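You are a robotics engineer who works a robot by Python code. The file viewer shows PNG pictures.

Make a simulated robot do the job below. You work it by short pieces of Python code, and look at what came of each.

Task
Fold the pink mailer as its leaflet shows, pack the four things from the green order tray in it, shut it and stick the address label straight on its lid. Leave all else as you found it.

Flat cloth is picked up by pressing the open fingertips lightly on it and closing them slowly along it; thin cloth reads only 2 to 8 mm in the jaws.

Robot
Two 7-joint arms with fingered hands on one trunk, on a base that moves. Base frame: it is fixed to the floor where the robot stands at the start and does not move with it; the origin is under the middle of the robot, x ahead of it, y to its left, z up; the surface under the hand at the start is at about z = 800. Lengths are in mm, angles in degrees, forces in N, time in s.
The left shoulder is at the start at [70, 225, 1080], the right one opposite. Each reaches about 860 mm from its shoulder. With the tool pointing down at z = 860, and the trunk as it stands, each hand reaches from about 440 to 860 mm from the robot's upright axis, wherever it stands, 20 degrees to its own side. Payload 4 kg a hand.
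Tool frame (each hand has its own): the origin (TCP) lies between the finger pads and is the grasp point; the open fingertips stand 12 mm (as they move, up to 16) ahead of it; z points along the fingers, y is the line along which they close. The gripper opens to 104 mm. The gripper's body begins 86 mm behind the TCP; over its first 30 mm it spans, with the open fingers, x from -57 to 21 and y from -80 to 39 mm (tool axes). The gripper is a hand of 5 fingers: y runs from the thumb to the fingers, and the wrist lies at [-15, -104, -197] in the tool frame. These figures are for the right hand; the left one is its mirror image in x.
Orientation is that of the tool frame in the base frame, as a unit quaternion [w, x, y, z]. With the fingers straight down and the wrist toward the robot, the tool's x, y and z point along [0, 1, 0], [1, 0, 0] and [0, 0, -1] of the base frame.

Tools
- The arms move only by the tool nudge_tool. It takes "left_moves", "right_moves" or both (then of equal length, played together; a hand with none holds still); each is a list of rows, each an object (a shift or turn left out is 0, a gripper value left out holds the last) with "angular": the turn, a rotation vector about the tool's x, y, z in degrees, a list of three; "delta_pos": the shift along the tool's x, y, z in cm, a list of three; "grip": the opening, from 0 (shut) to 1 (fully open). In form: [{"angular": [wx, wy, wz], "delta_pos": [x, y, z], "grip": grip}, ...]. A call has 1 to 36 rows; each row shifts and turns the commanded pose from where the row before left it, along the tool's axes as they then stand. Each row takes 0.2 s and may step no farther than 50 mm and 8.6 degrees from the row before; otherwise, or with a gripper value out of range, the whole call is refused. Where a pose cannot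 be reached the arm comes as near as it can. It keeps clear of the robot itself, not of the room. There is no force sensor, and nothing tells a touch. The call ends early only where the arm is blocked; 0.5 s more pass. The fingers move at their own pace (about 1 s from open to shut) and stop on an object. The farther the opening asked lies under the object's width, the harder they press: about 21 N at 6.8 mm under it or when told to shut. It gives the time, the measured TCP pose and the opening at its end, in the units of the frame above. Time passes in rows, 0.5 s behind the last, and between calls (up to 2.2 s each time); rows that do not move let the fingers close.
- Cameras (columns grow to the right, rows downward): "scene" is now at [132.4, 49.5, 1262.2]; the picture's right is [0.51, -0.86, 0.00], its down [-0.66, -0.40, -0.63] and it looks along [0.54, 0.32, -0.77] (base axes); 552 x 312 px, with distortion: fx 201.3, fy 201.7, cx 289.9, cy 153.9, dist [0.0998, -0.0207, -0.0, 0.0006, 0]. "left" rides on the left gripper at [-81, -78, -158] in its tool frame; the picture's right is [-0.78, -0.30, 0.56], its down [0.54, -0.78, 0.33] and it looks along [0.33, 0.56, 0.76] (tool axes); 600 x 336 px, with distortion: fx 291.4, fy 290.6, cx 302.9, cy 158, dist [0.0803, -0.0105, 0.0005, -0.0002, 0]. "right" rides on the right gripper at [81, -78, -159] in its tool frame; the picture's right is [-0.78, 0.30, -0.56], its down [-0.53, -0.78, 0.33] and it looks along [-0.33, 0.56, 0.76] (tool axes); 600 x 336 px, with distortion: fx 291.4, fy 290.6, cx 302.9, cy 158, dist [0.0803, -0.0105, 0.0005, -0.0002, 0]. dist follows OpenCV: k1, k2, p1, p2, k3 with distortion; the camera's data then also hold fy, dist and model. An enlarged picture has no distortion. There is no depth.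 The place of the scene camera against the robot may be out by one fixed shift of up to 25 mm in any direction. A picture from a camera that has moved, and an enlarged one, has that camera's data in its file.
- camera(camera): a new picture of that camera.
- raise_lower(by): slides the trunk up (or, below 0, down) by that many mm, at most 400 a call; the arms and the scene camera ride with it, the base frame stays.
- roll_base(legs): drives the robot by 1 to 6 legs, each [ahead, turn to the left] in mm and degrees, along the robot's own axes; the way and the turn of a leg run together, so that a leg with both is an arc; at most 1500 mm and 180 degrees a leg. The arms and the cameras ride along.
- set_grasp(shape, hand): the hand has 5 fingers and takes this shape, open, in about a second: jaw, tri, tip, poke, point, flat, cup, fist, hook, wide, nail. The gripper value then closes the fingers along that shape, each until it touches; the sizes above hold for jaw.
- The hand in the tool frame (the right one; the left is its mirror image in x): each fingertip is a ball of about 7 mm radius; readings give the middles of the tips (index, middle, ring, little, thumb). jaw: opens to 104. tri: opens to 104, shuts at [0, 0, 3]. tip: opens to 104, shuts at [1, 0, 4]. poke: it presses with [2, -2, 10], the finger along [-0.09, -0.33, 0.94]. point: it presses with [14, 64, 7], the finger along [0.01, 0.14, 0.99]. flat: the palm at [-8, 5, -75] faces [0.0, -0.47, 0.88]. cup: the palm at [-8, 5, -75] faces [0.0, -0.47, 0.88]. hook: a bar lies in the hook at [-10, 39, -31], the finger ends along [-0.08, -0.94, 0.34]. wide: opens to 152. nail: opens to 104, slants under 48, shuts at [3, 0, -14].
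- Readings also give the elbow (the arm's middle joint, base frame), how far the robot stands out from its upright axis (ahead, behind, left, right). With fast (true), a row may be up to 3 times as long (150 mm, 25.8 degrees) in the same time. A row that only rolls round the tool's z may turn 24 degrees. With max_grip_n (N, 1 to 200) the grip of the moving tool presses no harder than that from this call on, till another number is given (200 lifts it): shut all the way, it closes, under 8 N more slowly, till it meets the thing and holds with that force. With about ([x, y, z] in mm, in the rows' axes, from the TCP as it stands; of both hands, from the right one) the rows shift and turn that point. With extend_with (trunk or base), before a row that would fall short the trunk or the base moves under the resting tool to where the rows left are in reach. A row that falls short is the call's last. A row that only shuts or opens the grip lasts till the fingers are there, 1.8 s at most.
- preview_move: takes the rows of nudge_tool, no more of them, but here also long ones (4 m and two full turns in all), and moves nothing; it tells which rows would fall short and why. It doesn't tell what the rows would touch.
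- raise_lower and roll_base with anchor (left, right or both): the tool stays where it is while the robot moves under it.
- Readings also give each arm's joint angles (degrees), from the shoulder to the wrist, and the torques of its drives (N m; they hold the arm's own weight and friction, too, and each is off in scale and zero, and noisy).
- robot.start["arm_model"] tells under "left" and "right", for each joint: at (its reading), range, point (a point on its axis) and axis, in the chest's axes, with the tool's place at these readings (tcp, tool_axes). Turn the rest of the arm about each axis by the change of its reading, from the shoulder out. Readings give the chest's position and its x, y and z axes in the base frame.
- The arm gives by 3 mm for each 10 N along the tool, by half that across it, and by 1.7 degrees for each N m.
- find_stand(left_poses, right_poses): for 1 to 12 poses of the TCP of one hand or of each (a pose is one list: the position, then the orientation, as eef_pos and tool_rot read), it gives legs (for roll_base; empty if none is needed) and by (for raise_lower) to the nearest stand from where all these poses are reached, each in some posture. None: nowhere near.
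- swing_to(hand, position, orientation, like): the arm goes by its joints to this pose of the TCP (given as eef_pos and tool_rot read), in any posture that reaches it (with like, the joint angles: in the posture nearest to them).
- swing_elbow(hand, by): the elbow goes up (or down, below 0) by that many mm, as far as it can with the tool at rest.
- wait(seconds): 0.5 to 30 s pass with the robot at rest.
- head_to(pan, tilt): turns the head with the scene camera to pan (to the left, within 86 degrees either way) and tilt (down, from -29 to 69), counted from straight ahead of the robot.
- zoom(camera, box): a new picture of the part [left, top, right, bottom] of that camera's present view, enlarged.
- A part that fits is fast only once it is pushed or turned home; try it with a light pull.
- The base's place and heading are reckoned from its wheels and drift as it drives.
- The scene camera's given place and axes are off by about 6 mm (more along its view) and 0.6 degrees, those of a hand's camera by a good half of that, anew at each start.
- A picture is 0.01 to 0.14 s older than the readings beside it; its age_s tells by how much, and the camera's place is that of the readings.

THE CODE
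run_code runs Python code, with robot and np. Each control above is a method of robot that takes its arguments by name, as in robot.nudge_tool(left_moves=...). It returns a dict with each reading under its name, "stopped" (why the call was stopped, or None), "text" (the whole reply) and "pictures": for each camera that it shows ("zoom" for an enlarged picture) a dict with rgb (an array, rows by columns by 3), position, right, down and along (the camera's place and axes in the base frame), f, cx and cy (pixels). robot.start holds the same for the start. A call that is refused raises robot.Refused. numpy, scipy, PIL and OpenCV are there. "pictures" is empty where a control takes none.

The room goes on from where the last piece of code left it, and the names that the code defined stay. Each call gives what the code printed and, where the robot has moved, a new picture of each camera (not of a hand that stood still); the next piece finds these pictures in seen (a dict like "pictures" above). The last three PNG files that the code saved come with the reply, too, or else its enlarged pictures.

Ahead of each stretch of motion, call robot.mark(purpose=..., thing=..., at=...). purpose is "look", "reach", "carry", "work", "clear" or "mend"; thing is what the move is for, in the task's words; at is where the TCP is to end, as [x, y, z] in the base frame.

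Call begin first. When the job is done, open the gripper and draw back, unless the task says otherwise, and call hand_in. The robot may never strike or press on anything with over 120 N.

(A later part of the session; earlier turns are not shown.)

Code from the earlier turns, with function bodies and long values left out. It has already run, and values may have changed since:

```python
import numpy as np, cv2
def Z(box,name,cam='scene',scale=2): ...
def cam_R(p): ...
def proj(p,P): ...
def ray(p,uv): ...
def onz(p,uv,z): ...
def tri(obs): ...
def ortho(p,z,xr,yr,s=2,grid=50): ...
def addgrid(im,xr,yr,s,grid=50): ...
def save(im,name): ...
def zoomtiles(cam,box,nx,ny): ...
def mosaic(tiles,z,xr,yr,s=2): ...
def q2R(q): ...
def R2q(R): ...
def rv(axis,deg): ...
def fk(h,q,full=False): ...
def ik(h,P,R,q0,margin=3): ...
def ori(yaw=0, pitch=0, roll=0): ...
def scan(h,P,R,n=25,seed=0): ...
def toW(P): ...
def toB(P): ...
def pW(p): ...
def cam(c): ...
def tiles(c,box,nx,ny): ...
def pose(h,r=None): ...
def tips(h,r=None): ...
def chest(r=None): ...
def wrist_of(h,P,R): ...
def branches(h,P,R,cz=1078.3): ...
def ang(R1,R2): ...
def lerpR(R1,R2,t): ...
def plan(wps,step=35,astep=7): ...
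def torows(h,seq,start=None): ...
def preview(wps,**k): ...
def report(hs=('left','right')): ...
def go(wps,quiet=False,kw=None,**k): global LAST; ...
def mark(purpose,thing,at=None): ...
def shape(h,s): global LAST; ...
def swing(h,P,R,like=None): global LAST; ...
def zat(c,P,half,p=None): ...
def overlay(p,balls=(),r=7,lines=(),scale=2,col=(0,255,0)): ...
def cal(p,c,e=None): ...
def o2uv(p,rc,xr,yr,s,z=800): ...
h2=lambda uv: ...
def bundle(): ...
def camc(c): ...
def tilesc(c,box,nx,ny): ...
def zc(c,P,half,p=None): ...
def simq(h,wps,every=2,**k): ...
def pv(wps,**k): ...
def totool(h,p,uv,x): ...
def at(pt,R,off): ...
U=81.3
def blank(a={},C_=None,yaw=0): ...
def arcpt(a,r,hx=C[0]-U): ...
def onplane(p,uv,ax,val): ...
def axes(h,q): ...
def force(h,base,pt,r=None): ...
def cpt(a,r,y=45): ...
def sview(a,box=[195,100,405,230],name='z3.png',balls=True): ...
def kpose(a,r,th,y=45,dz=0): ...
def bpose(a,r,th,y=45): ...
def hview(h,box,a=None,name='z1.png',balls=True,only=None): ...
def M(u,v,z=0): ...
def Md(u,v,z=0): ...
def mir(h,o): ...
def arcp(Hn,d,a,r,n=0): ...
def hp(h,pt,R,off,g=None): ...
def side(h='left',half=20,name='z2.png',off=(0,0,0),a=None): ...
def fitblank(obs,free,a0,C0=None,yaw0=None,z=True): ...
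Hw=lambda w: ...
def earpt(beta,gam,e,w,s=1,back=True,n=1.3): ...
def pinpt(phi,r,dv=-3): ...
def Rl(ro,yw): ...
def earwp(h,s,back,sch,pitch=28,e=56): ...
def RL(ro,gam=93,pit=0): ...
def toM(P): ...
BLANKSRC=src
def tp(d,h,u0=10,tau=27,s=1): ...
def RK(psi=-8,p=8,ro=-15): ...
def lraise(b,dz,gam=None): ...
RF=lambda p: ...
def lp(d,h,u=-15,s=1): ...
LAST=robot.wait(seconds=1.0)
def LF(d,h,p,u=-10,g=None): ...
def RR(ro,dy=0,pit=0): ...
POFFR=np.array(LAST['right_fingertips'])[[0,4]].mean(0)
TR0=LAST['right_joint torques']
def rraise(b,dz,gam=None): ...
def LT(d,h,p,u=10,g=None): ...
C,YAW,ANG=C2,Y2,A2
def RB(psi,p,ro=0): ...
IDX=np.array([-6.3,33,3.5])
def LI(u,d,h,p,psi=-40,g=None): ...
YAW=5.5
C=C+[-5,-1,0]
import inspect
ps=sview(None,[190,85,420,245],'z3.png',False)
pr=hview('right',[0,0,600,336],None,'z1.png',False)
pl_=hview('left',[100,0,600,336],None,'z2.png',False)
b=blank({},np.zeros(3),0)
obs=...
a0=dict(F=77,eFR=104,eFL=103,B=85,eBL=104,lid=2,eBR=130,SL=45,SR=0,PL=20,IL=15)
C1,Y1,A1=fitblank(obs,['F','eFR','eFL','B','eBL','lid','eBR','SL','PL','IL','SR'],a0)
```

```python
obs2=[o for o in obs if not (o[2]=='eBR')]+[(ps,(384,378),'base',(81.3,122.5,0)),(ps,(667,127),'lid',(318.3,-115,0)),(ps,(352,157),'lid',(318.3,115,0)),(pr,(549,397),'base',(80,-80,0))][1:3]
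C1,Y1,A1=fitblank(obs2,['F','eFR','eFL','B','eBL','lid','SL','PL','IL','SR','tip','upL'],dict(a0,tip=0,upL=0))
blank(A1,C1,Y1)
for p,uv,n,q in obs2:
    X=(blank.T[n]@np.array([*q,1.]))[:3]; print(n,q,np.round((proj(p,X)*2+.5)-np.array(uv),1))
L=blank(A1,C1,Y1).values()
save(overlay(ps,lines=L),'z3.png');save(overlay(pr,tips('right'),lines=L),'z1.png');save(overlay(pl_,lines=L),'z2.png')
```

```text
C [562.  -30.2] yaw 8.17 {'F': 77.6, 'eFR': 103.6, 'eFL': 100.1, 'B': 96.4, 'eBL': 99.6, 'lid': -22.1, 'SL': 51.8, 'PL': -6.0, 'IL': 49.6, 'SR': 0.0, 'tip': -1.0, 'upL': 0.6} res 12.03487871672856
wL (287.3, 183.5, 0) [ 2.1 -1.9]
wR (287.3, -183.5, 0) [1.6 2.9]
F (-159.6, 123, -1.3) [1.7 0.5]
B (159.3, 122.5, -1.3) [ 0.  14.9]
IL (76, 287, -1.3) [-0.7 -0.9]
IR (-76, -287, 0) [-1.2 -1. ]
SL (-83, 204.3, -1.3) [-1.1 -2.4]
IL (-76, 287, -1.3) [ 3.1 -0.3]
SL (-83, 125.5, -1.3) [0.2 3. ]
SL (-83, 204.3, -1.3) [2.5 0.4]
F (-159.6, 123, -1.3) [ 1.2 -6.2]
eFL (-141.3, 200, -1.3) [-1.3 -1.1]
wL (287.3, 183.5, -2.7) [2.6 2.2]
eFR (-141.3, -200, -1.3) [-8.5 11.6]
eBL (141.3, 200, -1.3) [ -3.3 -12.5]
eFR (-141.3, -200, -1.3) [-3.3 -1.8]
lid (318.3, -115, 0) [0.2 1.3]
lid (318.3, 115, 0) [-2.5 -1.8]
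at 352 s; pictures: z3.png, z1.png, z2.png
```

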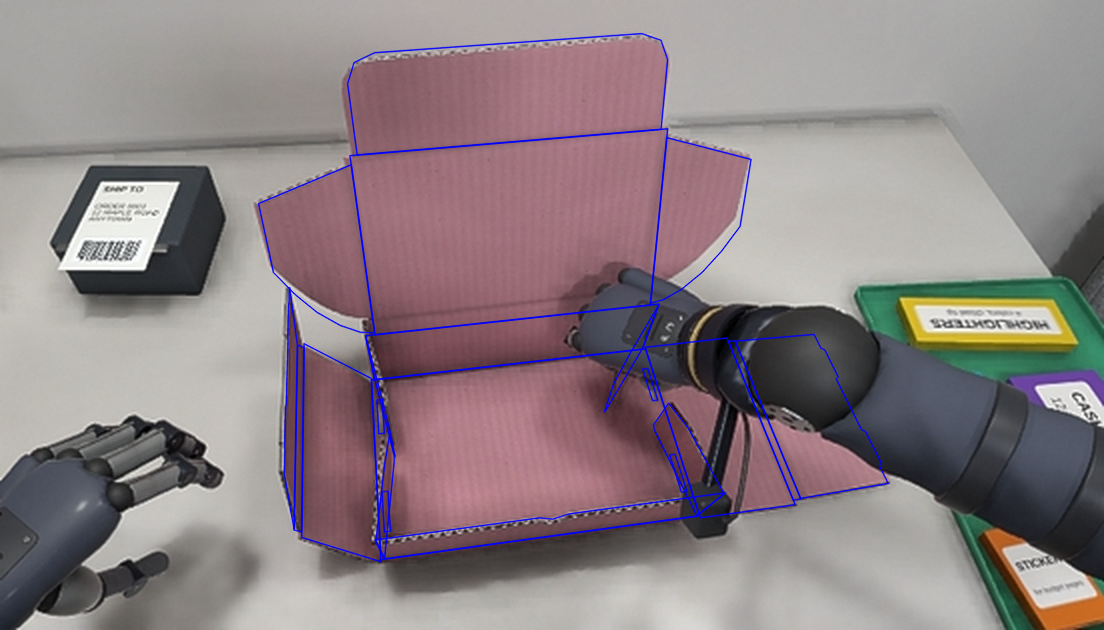

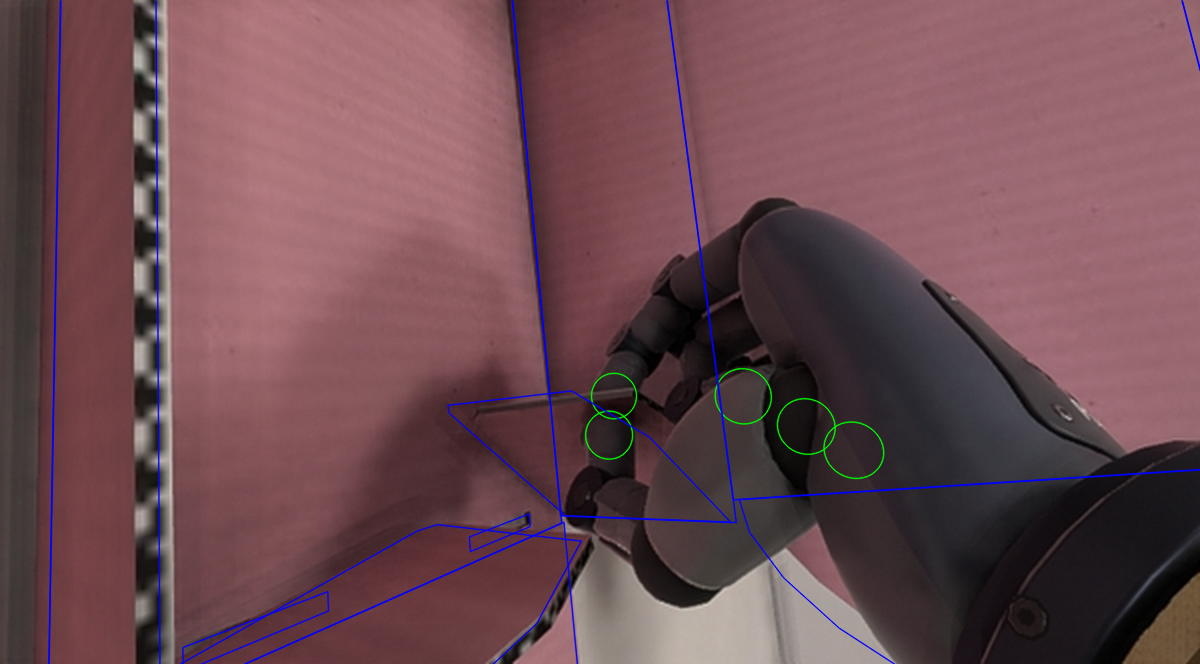

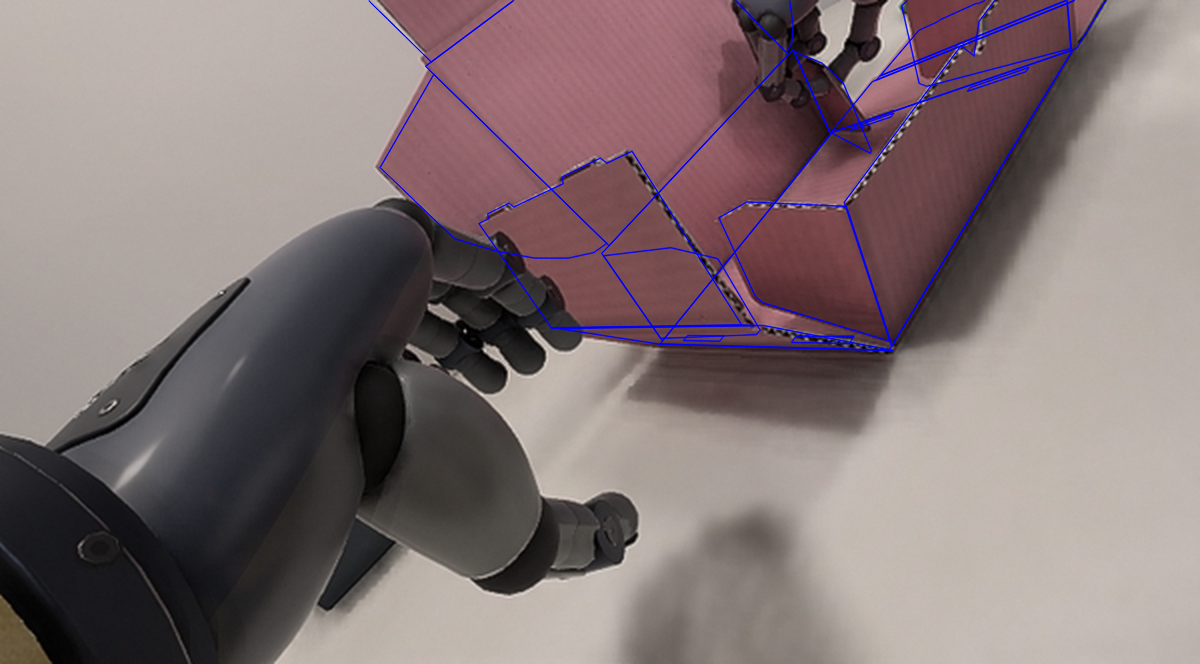

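```python
pa=sview(None,[225,160,325,235],'z3.png',False)
pb=hview('left',[380,0,600,190],None,'z2.png',False)
pc=hview('right',[180,120,420,336],None,'z1.png',False)
```

```text
at 352 s; pictures: z3.png, z2.png, z1.png
```

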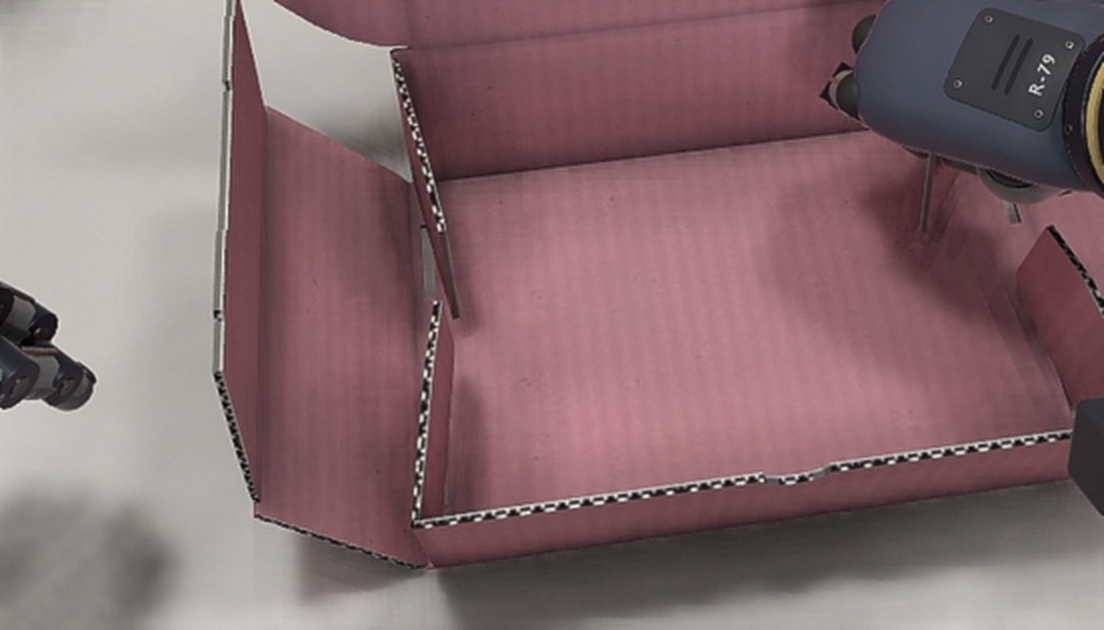

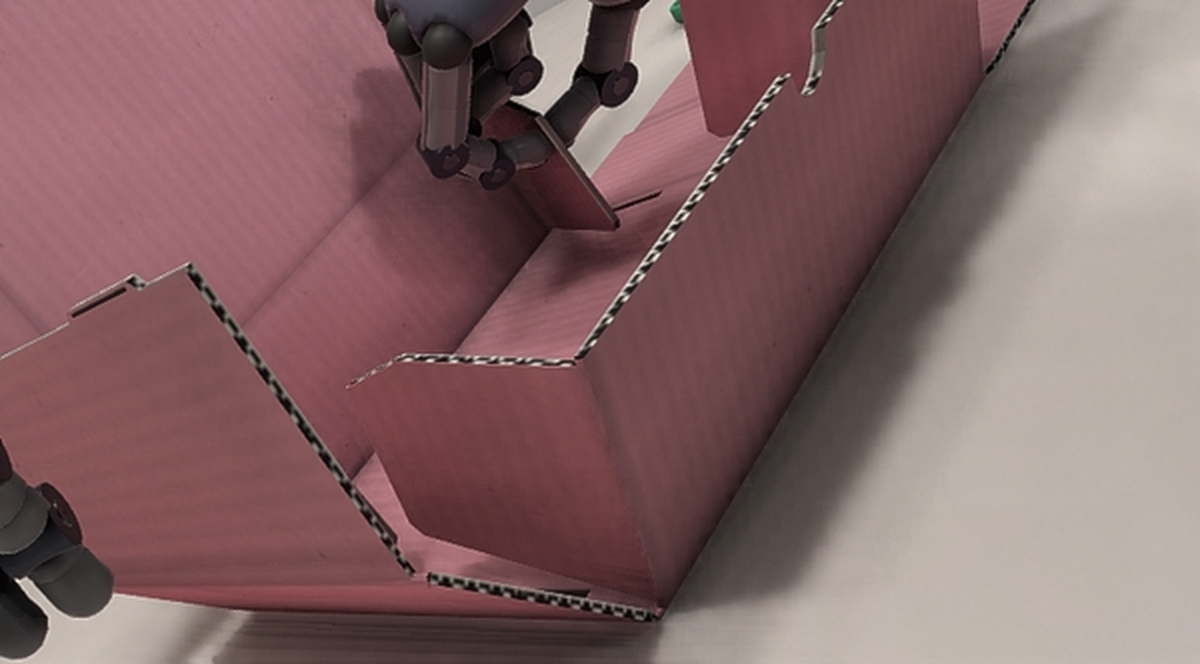

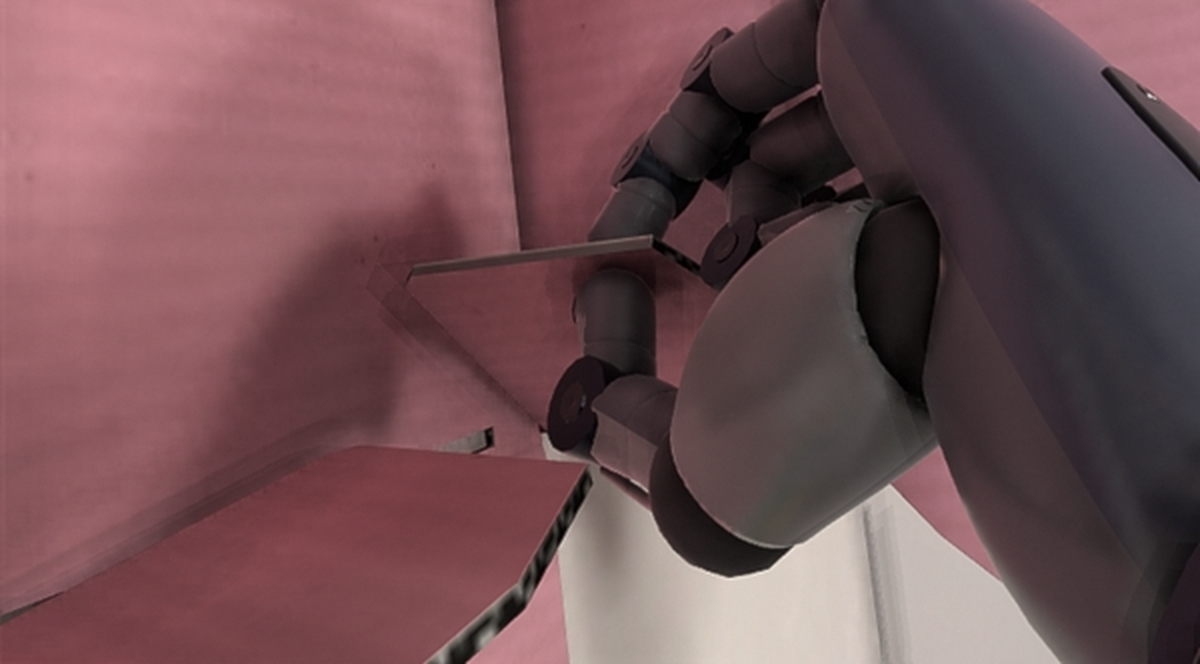

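```python
obs3=[(pa,(396,52),'eBL',(157.3,122.5,-1.3)),(pa,(442,232),'eBL',(141.3,200,-1.3)),(pa,(456,318),'eBL',(87.3,200,-1.3)),
(pa,(416,523),'F',(-159.6,123,-1.3)),(pa,(437,301),'eFL',(-141.3,200,-1.3)),(pa,(1052,228),'eFR',(-141.3,-200,-1.3)),(pa,(924,230),'eBR',(87.3,-200,-1.3)),
(pa,(426,567),'SL',(-83,125.5,-1.3)),(pa,(256,515),'SL',(-83,204.3,-1.3)),(pa,(219,374),'IL',(-76,287,-1.3)),(pa,(424,226),'base',(60,121.7,0)),
(pb,(188,266),'IL',(-76,287,-1.3)),(pb,(428,577),'SL',(-83,204.3,-1.3)),(pb,(657,616),'SL',(-83,125.5,-1.3)),(pb,(578,361),'F',(-159.6,123,-1.3)),(pb,(348,386),'eFL',(-141.3,200,-1.3)),
(pb,(617,224),'eBR',(87.3,-200,-1.3)),(pb,(539,118),'eBR',(141.3,-200,-1.3)),(pb,(552,229),'base',(81.3,-122.5,0)),
(pc,(411,271),'eBR',(87.3,-200,-1.3)),(pc,(652,241),'eBR',(141.3,-200,-1.3)),(pc,(588,470),'eFR',(-141.3,-200,-1.3)),(pc,(493,428),'base',(60,-117,0)),(pc,(543,428),'base',(81.3,-122.5,0)),
(ps,(889,484),'IR',(-76,-287,0)),(ps,(288,288),'IL',(76,287,-1.3))]
C1,Y1,A1=fitblank(obs3,['F','eFR','eFL','B','eBL','eBR','SL','PL','IL','tip','upL'],dict(a0,tip=0,upL=0))
blank(A1,C1,Y1)
for p,uv,n,q in obs3:
    X=(blank.T[n]@np.array([*q,1.]))[:3]; print(n,q,np.round(((proj(p,X)*2+.5)-np.array(uv))/2/p['f']*((X-p['position'])@p['along']),1))
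L=blank(dict(A1,lid=-10),C1,Y1).values()
save(overlay(ps,lines=L),'z3.png');save(overlay(pc,tips('right'),lines=L),'z1.png');save(overlay(pb,lines=L),'z2.png')
```

```text
C [560.9 -30.3] yaw 8.02 {'F': 76.8, 'eFR': 103.5, 'eFL': 99.2, 'B': 83.4, 'eBL': 100.6, 'eBR': 127.0, 'SL': 52.1, 'PL': -1.5, 'IL': 45.2, 'tip': -0.3, 'upL': 0.2} res 1.915762959356858
eBL (157.3, 122.5, -1.3) [-1.5  0.6]
eBL (141.3, 200, -1.3) [-0.3 -1. ]
eBL (87.3, 200, -1.3) [-0.1  0.2]
F (-159.6, 123, -1.3) [-0.4  0.9]
eFL (-141.3, 200, -1.3) [ 0.6 -0.9]
eFR (-141.3, -200, -1.3) [-1.6 -0.5]
eBR (87.3, -200, -1.3) [-0.6  0.9]
SL (-83, 125.5, -1.3) [0.1 0.5]
SL (-83, 204.3, -1.3) [ 0.2 -0.2]
IL (-76, 287, -1.3) [-0.1 -0.1]
base (60, 121.7, 0) [-0.9 -1. ]
IL (-76, 287, -1.3) [0.3 0.2]
SL (-83, 204.3, -1.3) [-0.2  0.1]
SL (-83, 125.5, -1.3) [0.6 1. ]
F (-159.6, 123, -1.3) [ 0.3 -1.4]
eFL (-141.3, 200, -1.3) [-0.7  0.1]
eBR (87.3, -200, -1.3) [-0.8  0.6]
eBR (141.3, -200, -1.3) [-1.3  0.1]
base (81.3, -122.5, 0) [-0.6  1.9]
eBR (87.3, -200, -1.3) [-1.   1.1]
eBR (141.3, -200, -1.3) [-0.3  1.6]
eFR (-141.3, -200, -1.3) [-1.   1.4]
base (60, -117, 0) [-1.3  0.9]
base (81.3, -122.5, 0) [-1.6  1.8]
IR (-76, -287, 0) [ 0.8 -0.5]
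IL (76, 287, -1.3) [ 0.2 -0.6]
at 352 s; pictures: z3.png, z1.png, z2.png
```

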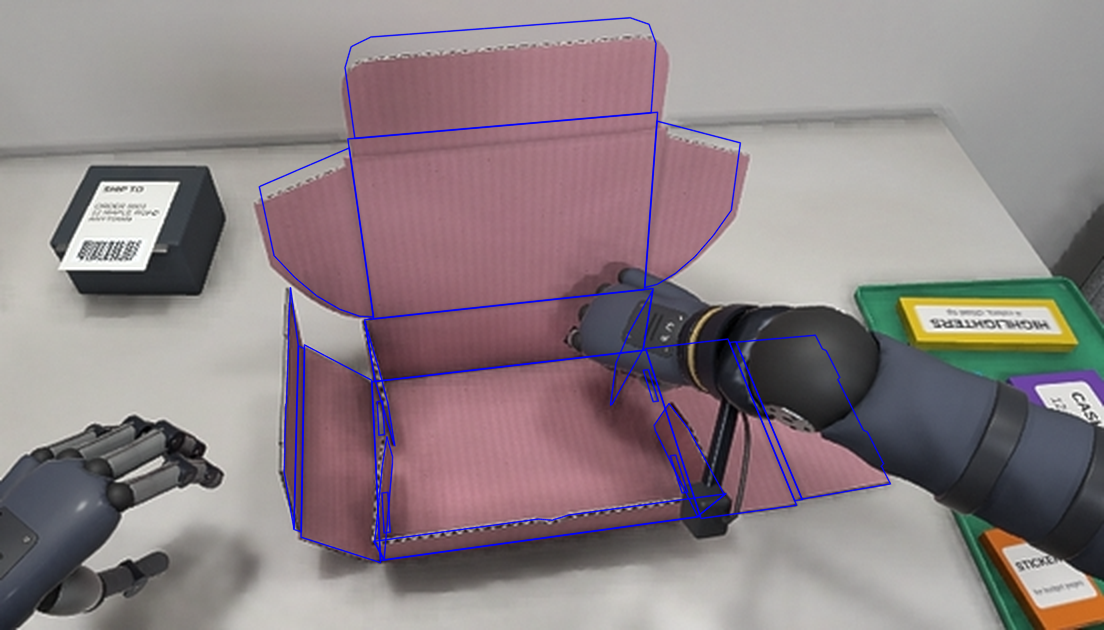

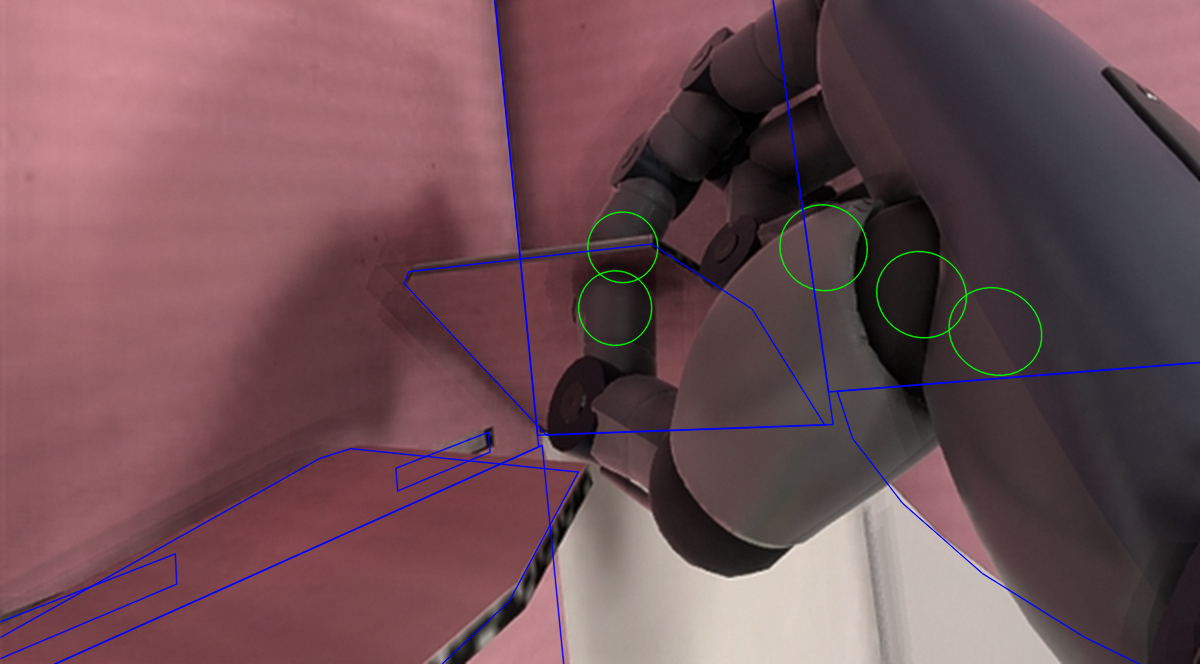

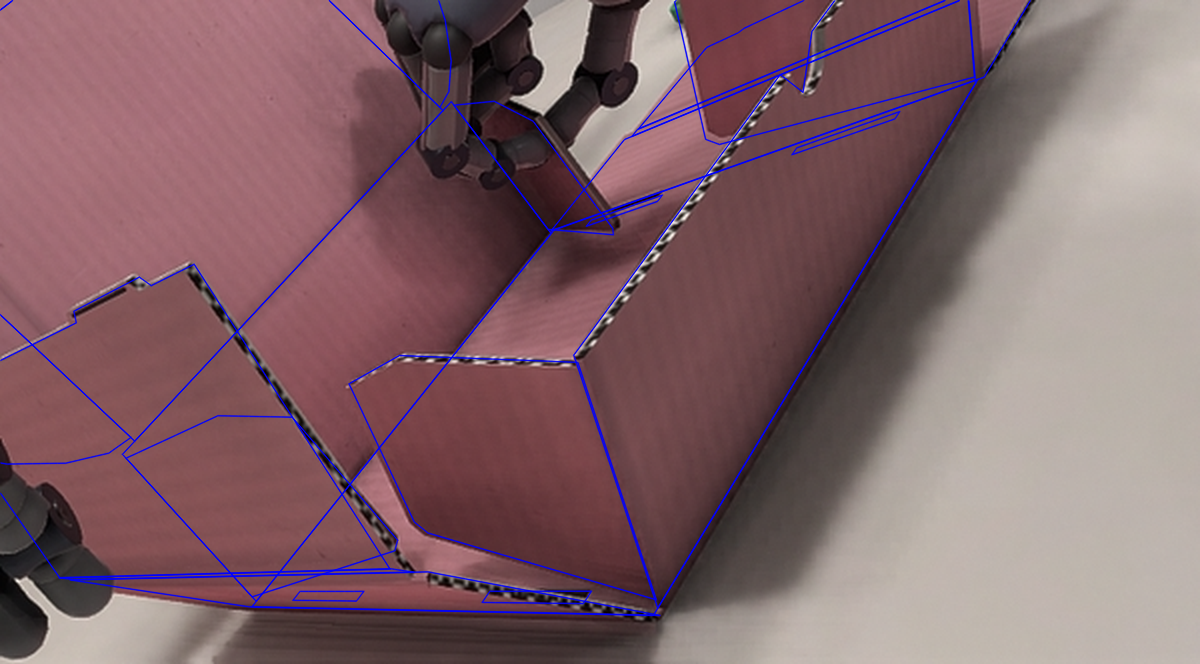

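```python
C,YAW,ANG=C1,Y1,dict(A1,lid=-1)
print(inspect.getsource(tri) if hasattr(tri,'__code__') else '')
PR_,RR_=pose('right')
def t2(a,b):
    r=tri([(pc,h2(a)),(pb,h2(b))]); return r
for nm,a,b in [('thIP',(578,402),(620,85)),('ixDIP',(630,160),(497,172)),('ixPIP',(707,57),(445,158)),('mDIP',(730,250),(525,75))]:
    r=t2(a,b); X=r[0] if isinstance(r,tuple) else r
    print(nm,r,'M',toM(X),'tool',RR_.T@(X-PR_))
print('tips R',[toM(t) for t in tips('right')]); print('tips L',[toM(t) for t in tips('left')])
print('tool tips R',(tips('right')-PR_)@RR_); PL_,RL_=pose('left'); print('tool tips L',(tips('left')-PL_)@RL_)
print('POFFR',POFFR,'pinch M',toM(PR_+RR_@POFFR), 'axes in M',rv([0,0,1],-YAW)@RR_)
print('wrist',toM(PR_+RR_@np.array([-15,-104,-197])),'cam',toM(PR_+RR_@np.array([81,-78,-159])))
blank(ANG,C,YAW); print('pinch in ear coords',(np.linalg.inv(blank.T['eBR'])@np.r_[PR_+RR_@POFFR,1])[:3]-np.array([U,-122.5,0]))
print(force('right',TR0,PR_))
```

```text
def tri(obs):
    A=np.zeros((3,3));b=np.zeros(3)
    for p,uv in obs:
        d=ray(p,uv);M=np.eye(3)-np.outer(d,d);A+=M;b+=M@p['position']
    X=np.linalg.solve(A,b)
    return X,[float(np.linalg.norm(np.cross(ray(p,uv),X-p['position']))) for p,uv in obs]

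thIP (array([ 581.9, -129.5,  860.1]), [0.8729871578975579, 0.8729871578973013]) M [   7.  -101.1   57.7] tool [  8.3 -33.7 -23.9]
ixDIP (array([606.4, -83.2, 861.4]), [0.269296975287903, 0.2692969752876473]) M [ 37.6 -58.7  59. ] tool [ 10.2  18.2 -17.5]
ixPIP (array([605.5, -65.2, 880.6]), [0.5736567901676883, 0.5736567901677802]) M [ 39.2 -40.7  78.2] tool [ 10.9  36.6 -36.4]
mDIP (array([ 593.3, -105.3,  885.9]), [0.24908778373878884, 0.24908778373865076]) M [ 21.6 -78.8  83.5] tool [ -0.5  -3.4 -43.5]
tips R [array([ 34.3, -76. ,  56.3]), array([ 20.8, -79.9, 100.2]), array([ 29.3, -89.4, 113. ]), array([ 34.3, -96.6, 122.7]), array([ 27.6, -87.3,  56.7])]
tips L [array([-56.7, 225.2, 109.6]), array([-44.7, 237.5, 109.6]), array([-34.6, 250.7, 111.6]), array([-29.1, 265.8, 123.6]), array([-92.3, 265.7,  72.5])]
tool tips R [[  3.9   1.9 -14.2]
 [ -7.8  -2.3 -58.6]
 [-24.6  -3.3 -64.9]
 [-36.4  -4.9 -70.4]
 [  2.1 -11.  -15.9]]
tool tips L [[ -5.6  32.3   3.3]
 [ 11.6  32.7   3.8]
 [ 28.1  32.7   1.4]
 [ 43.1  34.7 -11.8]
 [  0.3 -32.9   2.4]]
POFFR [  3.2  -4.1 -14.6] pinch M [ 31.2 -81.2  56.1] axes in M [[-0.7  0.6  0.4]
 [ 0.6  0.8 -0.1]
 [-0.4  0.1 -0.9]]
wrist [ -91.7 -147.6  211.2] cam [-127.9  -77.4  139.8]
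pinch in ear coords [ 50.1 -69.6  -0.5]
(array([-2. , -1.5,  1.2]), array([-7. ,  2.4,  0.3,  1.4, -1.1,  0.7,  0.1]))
at 352 s; pictures: none, as the robot has not moved
```

```python
def planeN(p,a,b): n=np.cross(ray(p,h2(a)),ray(p,h2(b))); return n/np.linalg.norm(n)
n1=planeN(pb,(606,60),(612,5))
def online(uv):
    d=ray(pc,h2(uv)); t=(pb['position']-pc['position'])@n1/(d@n1); return pc['position']+t*d
KN_=[]
for uv in [(600,405),(640,425),(680,450),(725,505),(790,400)]:
    X=online(uv); KN_.append(RR_.T@(X-PR_)); print(uv,toM(X),KN_[-1],'mm/px',np.linalg.norm(X-pc['position'])/pc['f']/2)
X,_=tri([(ps,h2((627,275))),(pl_,h2((740,5)))]); print('little MCP',toM(X),RR_.T@(X-PR_),_)
def earmove(beta,gam,A=None,P=None,R=None):
    A=ANG if A is None else A; P=PR_ if P is None else P; R=RR_ if R is None else R
    blank(A,C,YAW); T0_=blank.T['eBR'].copy(); blank(dict(A,B=beta,eBR=gam),C,YAW); D=blank.T['eBR']@np.linalg.inv(T0_)
    return D[:3,:3]@P+D[:3,3],D[:3,:3]@R
pts=dict(IP=(0,-33.7,-23.9),l1=KN_[1],l2=KN_[2],MCP=KN_[3],PIP=(2,36.6,-36.4),lit=RR_.T@(X-PR_),cam=(81,-78,-159),wr=(-15,-104,-197))
for gam in (110,127,136,143,150):
    P,R=earmove(92.5,gam); print(gam,{k:np.round(toM(P+R@np.array(v))).tolist() for k,v in pts.items()})
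    q,e=ik('right',P-chest(),R,np.array(LAST['right_joint angles']),1); print('   q',q,e)
for F_ in (77,83,90,92.5):
    b=blank(dict(ANG,F=F_),C,YAW); print(F_,[np.round(toM(x)).tolist() for x in b['eFR'][2:5]])
```

```text
(600, 405) [  13.  -102.7   59.5] [  2.4 -31.3 -22.6] mm/px 0.18209632398087772
(640, 425) [   7.  -104.9   69.9] [  0.8 -34.9 -34.2] mm/px 0.1715001925081609
(680, 450) [   2.5 -107.8   78.7] [ -1.4 -38.5 -43.5] mm/px 0.1636010850205511
(725, 505) [   1.5 -115.4   85.4] [ -7.9 -44.2 -48.9] mm/px 0.16168476971338452
(790, 400) [-19.7 -96.7 104.6] [  9.3 -38.1 -77.8] mm/px 0.12862766467122855
little MCP [ 61.9 -86.3 131.9] [-54.   20.4 -67.9] [0.19785337172411407, 0.19785337172402678]
110 {'IP': [2.0, -128.0, 50.0], 'l1': [-5.0, -129.0, 57.0], 'l2': [-9.0, -134.0, 65.0], 'MCP': [-9.0, -142.0, 72.0], 'PIP': [12.0, -62.0, 74.0], 'lit': [32.0, -98.0, 127.0], 'cam': [-151.0, -145.0, 105.0], 'wr': [-107.0, -203.0, 182.0]}
   q [ 46.2  54.1 -79.1 107.7  41.4 -15.6 -20.9] 0.005570169616704383
127 {'IP': [4.0, -106.0, 50.0], 'l1': [-3.0, -105.0, 57.0], 'l2': [-9.0, -108.0, 65.0], 'MCP': [-11.0, -115.0, 72.0], 'PIP': [33.0, -46.0, 75.0], 'lit': [41.0, -86.0, 127.0], 'cam': [-147.0, -77.0, 105.0], 'wr': [-123.0, -147.0, 181.0]}
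   q [ 26.2  43.2 -56.4 111.7  13.3 -35.9  -1.1] 0.0015727432530818462
136 {'IP': [8.0, -94.0, 50.0], 'l1': [1.0, -92.0, 58.0], 'l2': [-5.0, -94.0, 65.0], 'MCP': [-9.0, -102.0, 72.0], 'PIP': [46.0, -40.0, 76.0], 'lit': [47.0, -82.0, 127.0], 'cam': [-138.0, -43.0, 106.0], 'wr': [-124.0, -117.0, 181.0]}
   q [ 23.2  37.  -53.6 111.9   2.5 -45.1   7. ] 0.0023821931435296377
143 {'IP': [11.0, -86.0, 50.0], 'l1': [5.0, -83.0, 58.0], 'l2': [-1.0, -84.0, 66.0], 'MCP': [-6.0, -91.0, 72.0], 'PIP': [56.0, -36.0, 77.0], 'lit': [53.0, -78.0, 128.0], 'cam': [-126.0, -17.0, 106.0], 'wr': [-122.0, -93.0, 181.0]}
   q [ 22.8  32.6 -53.4 111.1  -4.6 -51.9  13. ] 0.0028053991346668208
150 {'IP': [16.0, -78.0, 50.0], 'l1': [10.0, -74.0, 58.0], 'l2': [4.0, -75.0, 66.0], 'MCP': [-1.0, -81.0, 72.0], 'PIP': [67.0, -35.0, 77.0], 'lit': [58.0, -76.0, 128.0], 'cam': [-112.0, 6.0, 107.0], 'wr': [-117.0, -69.0, 182.0]}
   q [ 23.5  28.6 -54.3 109.5 -10.6 -58.6  18.7] 0.003117949794921518
77 [[-9.0, -104.0, 22.0], [-22.0, -105.0, 75.0], [-48.0, -111.0, 82.0]]
83 [[-7.0, -104.0, 15.0], [-14.0, -105.0, 68.0], [-40.0, -111.0, 78.0]]
90 [[-6.0, -104.0, 6.0], [-6.0, -105.0, 60.0], [-31.0, -110.0, 72.0]]
92.5 [[-6.0, -104.0, 2.0], [-4.0, -105.0, 56.0], [-28.0, -110.0, 70.0]]
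at 352 s; pictures: none, as the robot has not moved
```

```python
IDX=np.array([5.8,32.5,3.4]) if mir('left',np.array([5.8,0,0]))[0]<0 and np.array(IDX)[0]>0 else IDX
print('IDX',IDX,mir('left',IDX))
TT=(tips('left')-PL_)@RL_
def showL(w):
    P,R,g=w; T_=[toM(P+R@t) for t in TT]
    return 'ix %s ring %s th %s wr %s'%(np.round(T_[0]),np.round(T_[2]),np.round(T_[4]),np.round(toM(P+R@np.array([15,-104,-197]))))
path=[LI(-66,64,116,33,-35),LI(-66,13.5,124,28,-33),LI(-66,-16,119,24,-33),LI(-66,-38,109,22,-33),LI(-66,-49,100,22,-33),
 LI(-66,-49,100,35,-39),LI(-66,-49,98,48,-47),LI(-66,-49,75,51,-47),LI(-66,-49,72,30,-50),LI(-66,-49,68,12,-62),LI(-66,-49,62,8,-90),LI(-56,-57,52,5,-90),LI(-50,-57,40,0,-90)]
for back in (0,60,120):
    q=np.array(LAST['left_joint angles']); print('back',back)
    prev=pose('left')
    for w in path:
        for t in np.linspace(0.2,1,5):
            q,e=ik('left',prev[0]+(w[0]-prev[0])*t-chest()+np.array([back,0,0]),lerpR(prev[1],w[1],t),q,1)
        prev=w; print('  ',q,'e%.0f'%e,showL(w) if back==0 else '', np.round(fk('left',q,True)[2][3]+chest()-np.array([back,0,0])))
print([j['range'] for j in robot.start['arm_model']['left']['joints']] if 'joints' in robot.start['arm_model']['left'] else robot.start['arm_model']['left'])
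```

```text
IDX [-6.3 33.   3.5] [-6.3 33.   3.5]
back 0
   [ -23.2   64.9  -28.3  141.3  147.2   31.4 -105.8] e0 ix [-66. 190. 116.] ring [-47. 218. 118.] th [-108.  227.   81.] wr [-237.  335.  210.] [ 106.  519. 1078.]
   [  -5.8   53.7  -42.3  143.   163.    46.6 -124.4] e10 ix [-66. 140. 124.] ring [-48. 169. 126.] th [-112.  177.   94.] wr [-235.  274.  237.] [ 143.  482. 1014.]
   [  35.6   55.3  -83.9  143.   162.9   64.6 -105.3] e6 ix [-66. 110. 119.] ring [-48. 139. 121.] th [-113.  148.   93.] wr [-228.  240.  246.] [ 269.  484. 1056.]
   [  62.9   47.1 -112.9  141.7  163.    74.6  -88. ] e4 ix [-66.  88. 109.] ring [-48. 117. 111.] th [-114.  127.   85.] wr [-224.  215.  244.] [ 357.  453. 1106.]
   [  50.7   46.4 -100.9  139.6  163.    73.3  -96.3] e3 ix [-66.  77. 100.] ring [-48. 106. 102.] th [-114.  116.   76.] wr [-224.  204.  235.] [ 333.  450. 1065.]
   [  45.7   52.1 -103.8  134.9  139.4   59.5  -87.1] e0 ix [-66.  77. 100.] ring [-45. 104. 102.] th [-104.  116.   63.] wr [-229.  236.  186.] [ 301.  473. 1065.]
   [  42.    55.1 -104.7  125.   108.7   48.8  -64.6] e0 ix [-66.  77.  98.] ring [-42. 101.  99.] th [-92. 114.  50.] wr [-215.  267.  130.] [ 282.  484. 1066.]
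   [  39.3   52.4 -105.5  118.4   99.6   51.4  -57.2] e0 ix [-66.  77.  75.] ring [-42. 101.  76.] th [-90. 112.  24.] wr [-215.  268.   95.] [ 282.  474. 1050.]
   [  56.2   55.  -111.   130.1  143.2   43.   -84.3] e0 ix [-66.  77.  72.] ring [-40. 100.  74.] th [-98. 125.  40.] wr [-190.  258.  177.] [ 315.  484. 1101.]
   [ 100.5   36.9 -146.   129.1  163.    33.5  -71.2] e1 ix [-66.  77.  68.] ring [-36.  93.  70.] th [-91. 137.  55.] wr [-130.  242.  236.] [ 418.  413. 1254.]
   [ 102.2   36.7 -141.9  114.7  154.9   -3.1  -78.7] e0 ix [-65.  77.  62.] ring [-32.  77.  64.] th [-59. 142.  54.] wr [-45. 240. 241.] [ 418.  412. 1263.]
   [ 103.3   31.3 -143.6  111.8  156.6   -2.8  -76.5] e0 ix [-55.  69.  52.] ring [-22.  69.  54.] th [-49. 134.  47.] wr [-35. 222. 240.] [ 433.  385. 1272.]
   [ 105.    25.7 -146.   109.8  130.    -3.2  -45.5] e0 ix [-49.  69.  40.] ring [-16.  69.  42.] th [-43. 134.  41.] wr [-29. 206. 241.] [ 445.  357. 1284.]
back 60
   [  -1.8   64.5  -39.8  134.3  159.3   31.3 -109.3] e0  [  99.  517. 1067.]
   [ 47.   61.3 -89.1 137.1 163.   53.7 -97.1] e0  [ 218.  504. 1102.]
   [  99.1   35.3 -146.   135.7  163.    68.5  -55.8] e5  [ 363.  406. 1248.]
   [  97.9   30.6 -146.   133.   163.    68.8  -52.6] e14  [ 378.  383. 1244.]
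   [  87.4   35.8 -135.2  131.2  163.    68.2  -63.5] e15  [ 364.  406. 1194.]
   [  81.8   38.6 -136.2  127.5  145.    67.   -60.8] e0  [ 350.  419. 1169.]
   [  76.5   40.5 -139.   117.9  118.    65.2  -47. ] e0  [ 337.  429. 1146.]
   [  71.5   38.1 -138.7  111.7  112.7   68.7  -43.3] e0  [ 338.  418. 1122.]
   [  88.6   38.  -143.2  121.8  139.2   50.9  -52.8] e0  [ 355.  418. 1199.]
   [ 103.5   33.  -146.   118.6  160.6   24.1  -62.9] e0  [ 367.  395. 1271.]
   [  97.4   36.3 -133.8  102.3  149.6  -13.9  -73.9] e0  [ 363.  408. 1243.]
   [  98.5   31.4 -135.9   99.   150.2  -14.   -71.3] e0  [ 377.  384. 1249.]
   [ 101.1   25.5 -140.5   96.8  150.7  -13.8  -67.5] e0  [ 389.  355. 1265.]
back 120
   [  23.6   64.5  -59.3  125.5  163.    30.5 -103.6] e0  [ 101.  515. 1081.]
   [  84.1   52.6 -123.8  127.7  163.    51.8  -74.3] e0  [ 240.  476. 1188.]
   [ 102.4   33.9 -146.   125.7  163.    57.4  -51. ] e9  [ 306.  399. 1265.]
   [ 101.3   29.6 -146.   123.   163.    57.1  -47.9] e18  [ 319.  377. 1262.]
   [  99.9   26.9 -146.   121.2  163.    58.1  -46.4] e19  [ 326.  363. 1256.]
   [  93.7   28.6 -146.   118.5  148.5   63.8  -45.1] e0  [ 324.  372. 1224.]
   [  85.4   32.1 -146.   109.1  122.4   65.7  -34.8] e0  [ 312.  390. 1182.]
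   [  79.8   30.3 -145.5  103.1  118.    69.4  -32.1] e0  [ 312.  381. 1153.]
   [  93.8   32.1 -146.   111.9  137.8   45.5  -40.9] e0  [ 315.  390. 1223.]
   [ 104.1   28.8 -146.   106.8  149.6   15.6  -47.5] e0  [ 318.  373. 1277.]
   [  89.3   35.  -121.5   88.   142.1  -26.1  -69.8] e0  [ 308.  400. 1208.]
   [  90.2   30.8 -123.5   84.3  141.5  -26.7  -67.4] e0  [ 321.  379. 1211.]
   [  92.5   26.3 -127.8   81.7  140.3  -27.2  -63. ] e0  [ 332.  356. 1222.]
{'at': [-10.14, 82.27, 52.48, 114.23, 87.26, -96.78, 18.1], 'range': [[-66.0, 170.0], [-23.0, 147.0], [-147.0, 147.0], [2.0, 144.0], [-164.0, 164.0], [-115.0, 115.0], [-172.0, 172.0]], 'point': [[69.8, 154.8, 0.1], [69.8, 224.8, 0.1], [67.5, 322.9, -13.0], [76.8, 553.9, -30.1], [150.1, 542.1, 38.6], [294.0, 476.9, 178.2], [327.1, 476.9, 134.2]], 'axis': [[0.0, -1.0, -0.0002], [0.9844, 0.0, -0.1759], [0.0236, -0.991, 0.1321], [0.6746, -0.0817, -0.7336], [-0.6825, 0.3095, -0.6621], [-0.2486, -0.9502, -0.1879], [-0.6018, -0.0005, 0.7986]], 'slides': [False, False, False, False, False, False, False], 'tcp': [398.4, 462.0, -19.1], 'tool_axes': [[0.0005, 1.0, 0.001], [1.0, -0.0005, 0.0], [0.0, 0.001, -1.0]]}
at 352 s; pictures: none, as the robot has not moved
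```

```python
for back,up in ((0,0),(80,0),(0,60)):
  for q0 in ([-38,66,-8,134,-45,-10,89],[10,55,-45,134,-20,-30,60]):
    q=np.array(q0,float); print('back',back,'up',up,q0)
    prev=path[0]; off=np.array([back,0,-up])
    for w in path:
        for t in np.linspace(0.2,1,5):
            q,e=ik('left',prev[0]+(w[0]-prev[0])*t-chest()+off,lerpR(prev[1],w[1],t),q,1)
        prev=w; print('  ',q,'e%.0f'%e, np.round(fk('left',q,True)[2][3]+chest()-off))
```

```text
back 0 up 0 [-38, 66, -8, 134, -45, -10, 89]
   [-24.6  63.7 -26.5 141.3 -31.2 -30.7  71.9] e0 [ 101.  516. 1073.]
   [ 41.   63.9 -94.2 143.  -29.9 -57.7  87.1] e10 [ 255.  512. 1097.]
   [  92.5   34.8 -146.   143.   -19.7  -80.   120.5] e6 [ 427.  403. 1217.]
   [  92.8   28.3 -143.5  141.8  -12.4  -82.   122.1] e0 [ 445.  370. 1220.]
   [  90.8   26.  -142.2  139.7  -11.7  -82.8  122.3] e0 [ 451.  358. 1210.]
   [  82.2   32.4 -146.   134.8  -38.1  -82.   121.2] e0 [ 428.  392. 1166.]
   [  75.    38.5 -146.   125.   -63.7  -75.9  127.9] e0 [ 400.  421. 1136.]
   [  69.9   36.4 -145.6  118.4  -68.5  -78.8  131.1] e0 [ 399.  411. 1112.]
   [  84.9   39.1 -146.   130.1  -42.6  -60.2  121.5] e0 [ 409.  423. 1181.]
   [ 100.7   36.7 -146.   129.1  -16.2  -33.6  108.4] e0 [ 418.  412. 1256.]
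   [ 102.2   36.7 -141.9  114.7  -25.1    3.1  101.3] e0 [ 418.  412. 1263.]
   [ 103.3   31.3 -143.6  111.8  -23.4    2.8  103.5] e0 [ 433.  385. 1272.]
   [ 105.    25.7 -146.   109.8  -50.2    3.3  134.6] e0 [ 445.  357. 1283.]
back 0 up 0 [10, 55, -45, 134, -20, -30, 60]
   [-17.5  68.5 -35.4 141.3 -37.3 -34.   81. ] e0 [ 125.  527. 1091.]
   [  58.3   62.  -113.   143.   -32.   -62.1   95.5] e10 [ 290.  507. 1125.]
   [  92.5   34.8 -146.   143.   -19.7  -80.   120.5] e6 [ 427.  403. 1217.]
   [  92.8   28.3 -143.5  141.8  -12.4  -82.   122.1] e0 [ 445.  370. 1220.]
   [  90.8   26.  -142.2  139.7  -11.7  -82.8  122.3] e0 [ 451.  358. 1210.]
   [  82.2   32.4 -146.   134.8  -38.1  -82.   121.2] e0 [ 428.  392. 1166.]
   [  75.    38.5 -146.   125.   -63.7  -75.9  127.9] e0 [ 400.  421. 1136.]
   [  69.9   36.4 -145.6  118.4  -68.5  -78.8  131.1] e0 [ 399.  411. 1112.]
   [  84.9   39.1 -146.   130.1  -42.6  -60.2  121.5] e0 [ 409.  423. 1181.]
   [ 100.7   36.7 -146.   129.1  -16.2  -33.6  108.4] e0 [ 418.  412. 1256.]
   [ 102.2   36.7 -141.9  114.7  -25.1    3.1  101.3] e0 [ 418.  412. 1263.]
   [ 103.3   31.3 -143.6  111.8  -23.4    2.8  103.5] e0 [ 433.  385. 1272.]
   [ 105.    25.7 -146.   109.8  -50.2    3.3  134.6] e0 [ 445.  357. 1283.]
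back 80 up 0 [-38, 66, -8, 134, -45, -10, 89]
   [ -0.1  61.3 -37.6 131.5 -13.  -29.9  63. ] e0 [  84.  508. 1052.]
   [ 13.   51.7 -47.2 134.1  -2.9 -48.2  52.6] e0 [ 131.  474. 1014.]
   [ 18.9  45.  -51.  132.8   1.5 -56.9  48.4] e0 [160. 447. 994.]
   [ 21.   40.  -53.2 130.3   1.7 -60.7  46.9] e0 [174. 424. 980.]
   [ 20.7  37.7 -54.3 128.4  -0.3 -60.6  46.9] e0 [176. 413. 972.]
   [ 11.5  41.7 -50.8 124.7 -14.  -36.7  51.8] e0 [132. 432. 972.]
   [  0.3  38.  -38.9 115.2 -26.   -7.6  55.2] e0 [ 86. 418. 953.]
   [ -5.1  31.2 -32.7 109.  -29.7   2.1  52.4] e0 [ 60. 386. 933.]
   [ 25.9  49.2 -63.4 118.7   0.3 -26.3  48.7] e0 [ 177.  463. 1019.]
   [ 58.2  49.8 -86.6 114.8  44.3 -32.9  23.9] e0 [ 263.  463. 1102.]
   [ 65.6  44.1 -88.2  97.7  99.9 -39.5 -43. ] e0 [ 297.  439. 1118.]
   [ 67.1  40.6 -89.7  94.4  97.8 -41.1 -40.6] e0 [ 311.  424. 1119.]
   [ 69.2  37.6 -92.1  92.1  94.3 -43.9 -36.5] e0 [ 324.  410. 1124.]
back 80 up 0 [10, 55, -45, 134, -20, -30, 60]
   [  3.1  63.1 -41.6 131.5 -16.1 -30.5  67.7] e0 [  92.  513. 1061.]
   [ 16.   53.2 -50.7 134.1  -4.2 -48.3  56. ] e0 [ 139.  479. 1023.]
   [ 21.6  46.5 -54.2 132.8   0.8 -56.9  51.4] e0 [ 168.  452. 1003.]
   [ 23.7  41.4 -56.3 130.3   1.2 -60.7  49.8] e0 [183. 430. 989.]
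   [ 23.4  39.1 -57.3 128.4  -0.7 -60.6  49.9] e0 [184. 419. 981.]
   [ 13.9  43.  -53.8 124.7 -16.  -37.4  55.6] e0 [141. 438. 979.]
   [  0.9  38.6 -39.8 115.2 -30.6  -8.   60.3] e0 [ 88. 420. 955.]
   [ -5.3  31.  -32.4 109.  -34.7   2.2  57.3] e0 [ 59. 385. 933.]
   [ 27.9  49.8 -65.9 118.7  -2.  -26.3  52.2] e0 [ 182.  465. 1025.]
   [ 61.4  49.9 -90.5 114.8  43.  -31.4  26.9] e0 [ 269.  464. 1112.]
   [ 68.5  44.1 -92.2  97.7 102.3 -37.3 -43.7] e0 [ 302.  439. 1128.]
   [ 69.9  40.5 -93.7  94.4 100.2 -38.9 -41.2] e0 [ 316.  424. 1129.]
   [ 72.1  37.5 -96.2  92.1  96.7 -41.4 -36.8] e0 [ 329.  409. 1135.]
back 0 up 60 [-38, 66, -8, 134, -45, -10, 89]
   [-26.2  55.3 -28.1 131.  -41.6 -22.8  75. ] e0 [  78.  490. 1098.]
   [-10.4  50.3 -43.6 135.4 -25.7 -40.9  58.8] e0 [ 123.  470. 1061.]
   [ -3.3  44.6 -49.1 135.1 -18.7 -49.7  51.5] e0 [ 148.  445. 1035.]
   [ -0.4  39.7 -51.8 132.8 -17.3 -53.6  48.5] e0 [ 159.  423. 1017.]
   [ -0.2  37.3 -52.8 130.6 -18.8 -53.4  48.3] e0 [ 160.  411. 1009.]
   [ -9.7  39.1 -46.1 124.4 -36.  -28.5  58.3] e0 [ 118.  421. 1017.]
   [-22.   26.9 -25.9 113.5 -47.5   7.   59.2] e0 [ 54. 366. 998.]
   [-24.2  18.6 -19.7 106.1 -46.6  18.6  52.6] e0 [ 37. 323. 986.]
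   [  4.4  47.7 -56.8 119.8 -21.8 -22.1  55.3] e0 [ 178.  457. 1048.]
   [ 40.1  52.1 -83.3 121.1  21.4 -33.1  33.4] e0 [ 291.  472. 1116.]
   [  70.2   46.5 -110.   107.6   89.4  -20.3  -32.5] e0 [ 373.  451. 1193.]
   [  71.2   42.9 -110.6  104.7   86.3  -22.4  -27.8] e0 [ 387.  435. 1193.]
   [  72.6   39.6 -111.7  102.8   81.6  -26.4  -21.3] e0 [ 400.  420. 1195.]
back 0 up 60 [10, 55, -45, 134, -20, -30, 60]
   [-20.5  60.2 -36.1 131.  -48.5 -27.1  85.2] e0 [ 103.  505. 1112.]
   [ -5.4  53.3 -49.7 135.4 -28.7 -42.9  64.8] e0 [ 142.  480. 1071.]
   [  1.3  47.1 -54.4 135.1 -20.6 -51.2  56.7] e0 [ 166.  455. 1045.]
   [  4.   42.  -56.7 132.8 -18.6 -55.   53.6] e0 [ 178.  433. 1026.]
   [  4.1  39.6 -57.6 130.6 -20.  -54.8  53.4] e0 [ 178.  422. 1018.]
   [ -5.4  41.9 -51.5 124.4 -40.2 -31.3  65.5] e0 [ 137.  433. 1025.]
   [-22.9  25.1 -24.1 113.5 -57.7   8.6  68.4] e0 [ 48. 357. 996.]
   [-25.3  15.5 -16.7 106.1 -55.   21.2  59. ] e0 [ 30. 307. 984.]
   [  7.1  48.8 -60.2 119.8 -25.7 -23.   60.8] e0 [ 187.  461. 1054.]
   [ 43.7  52.2 -87.5 121.1  19.2 -32.3  37.5] e0 [ 300.  473. 1124.]
   [  93.1   33.5 -142.5  107.6   57.     3.8   15.2] e0 [ 431.  396. 1281.]
   [  94.1   28.5 -144.   104.7   58.6    3.1   17.5] e0 [ 445.  371. 1286.]
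   [  95.5   23.7 -146.   102.8   30.     0.8   50.3] e0 [ 456.  346. 1294.]
at 352 s; pictures: none, as the robot has not moved
```

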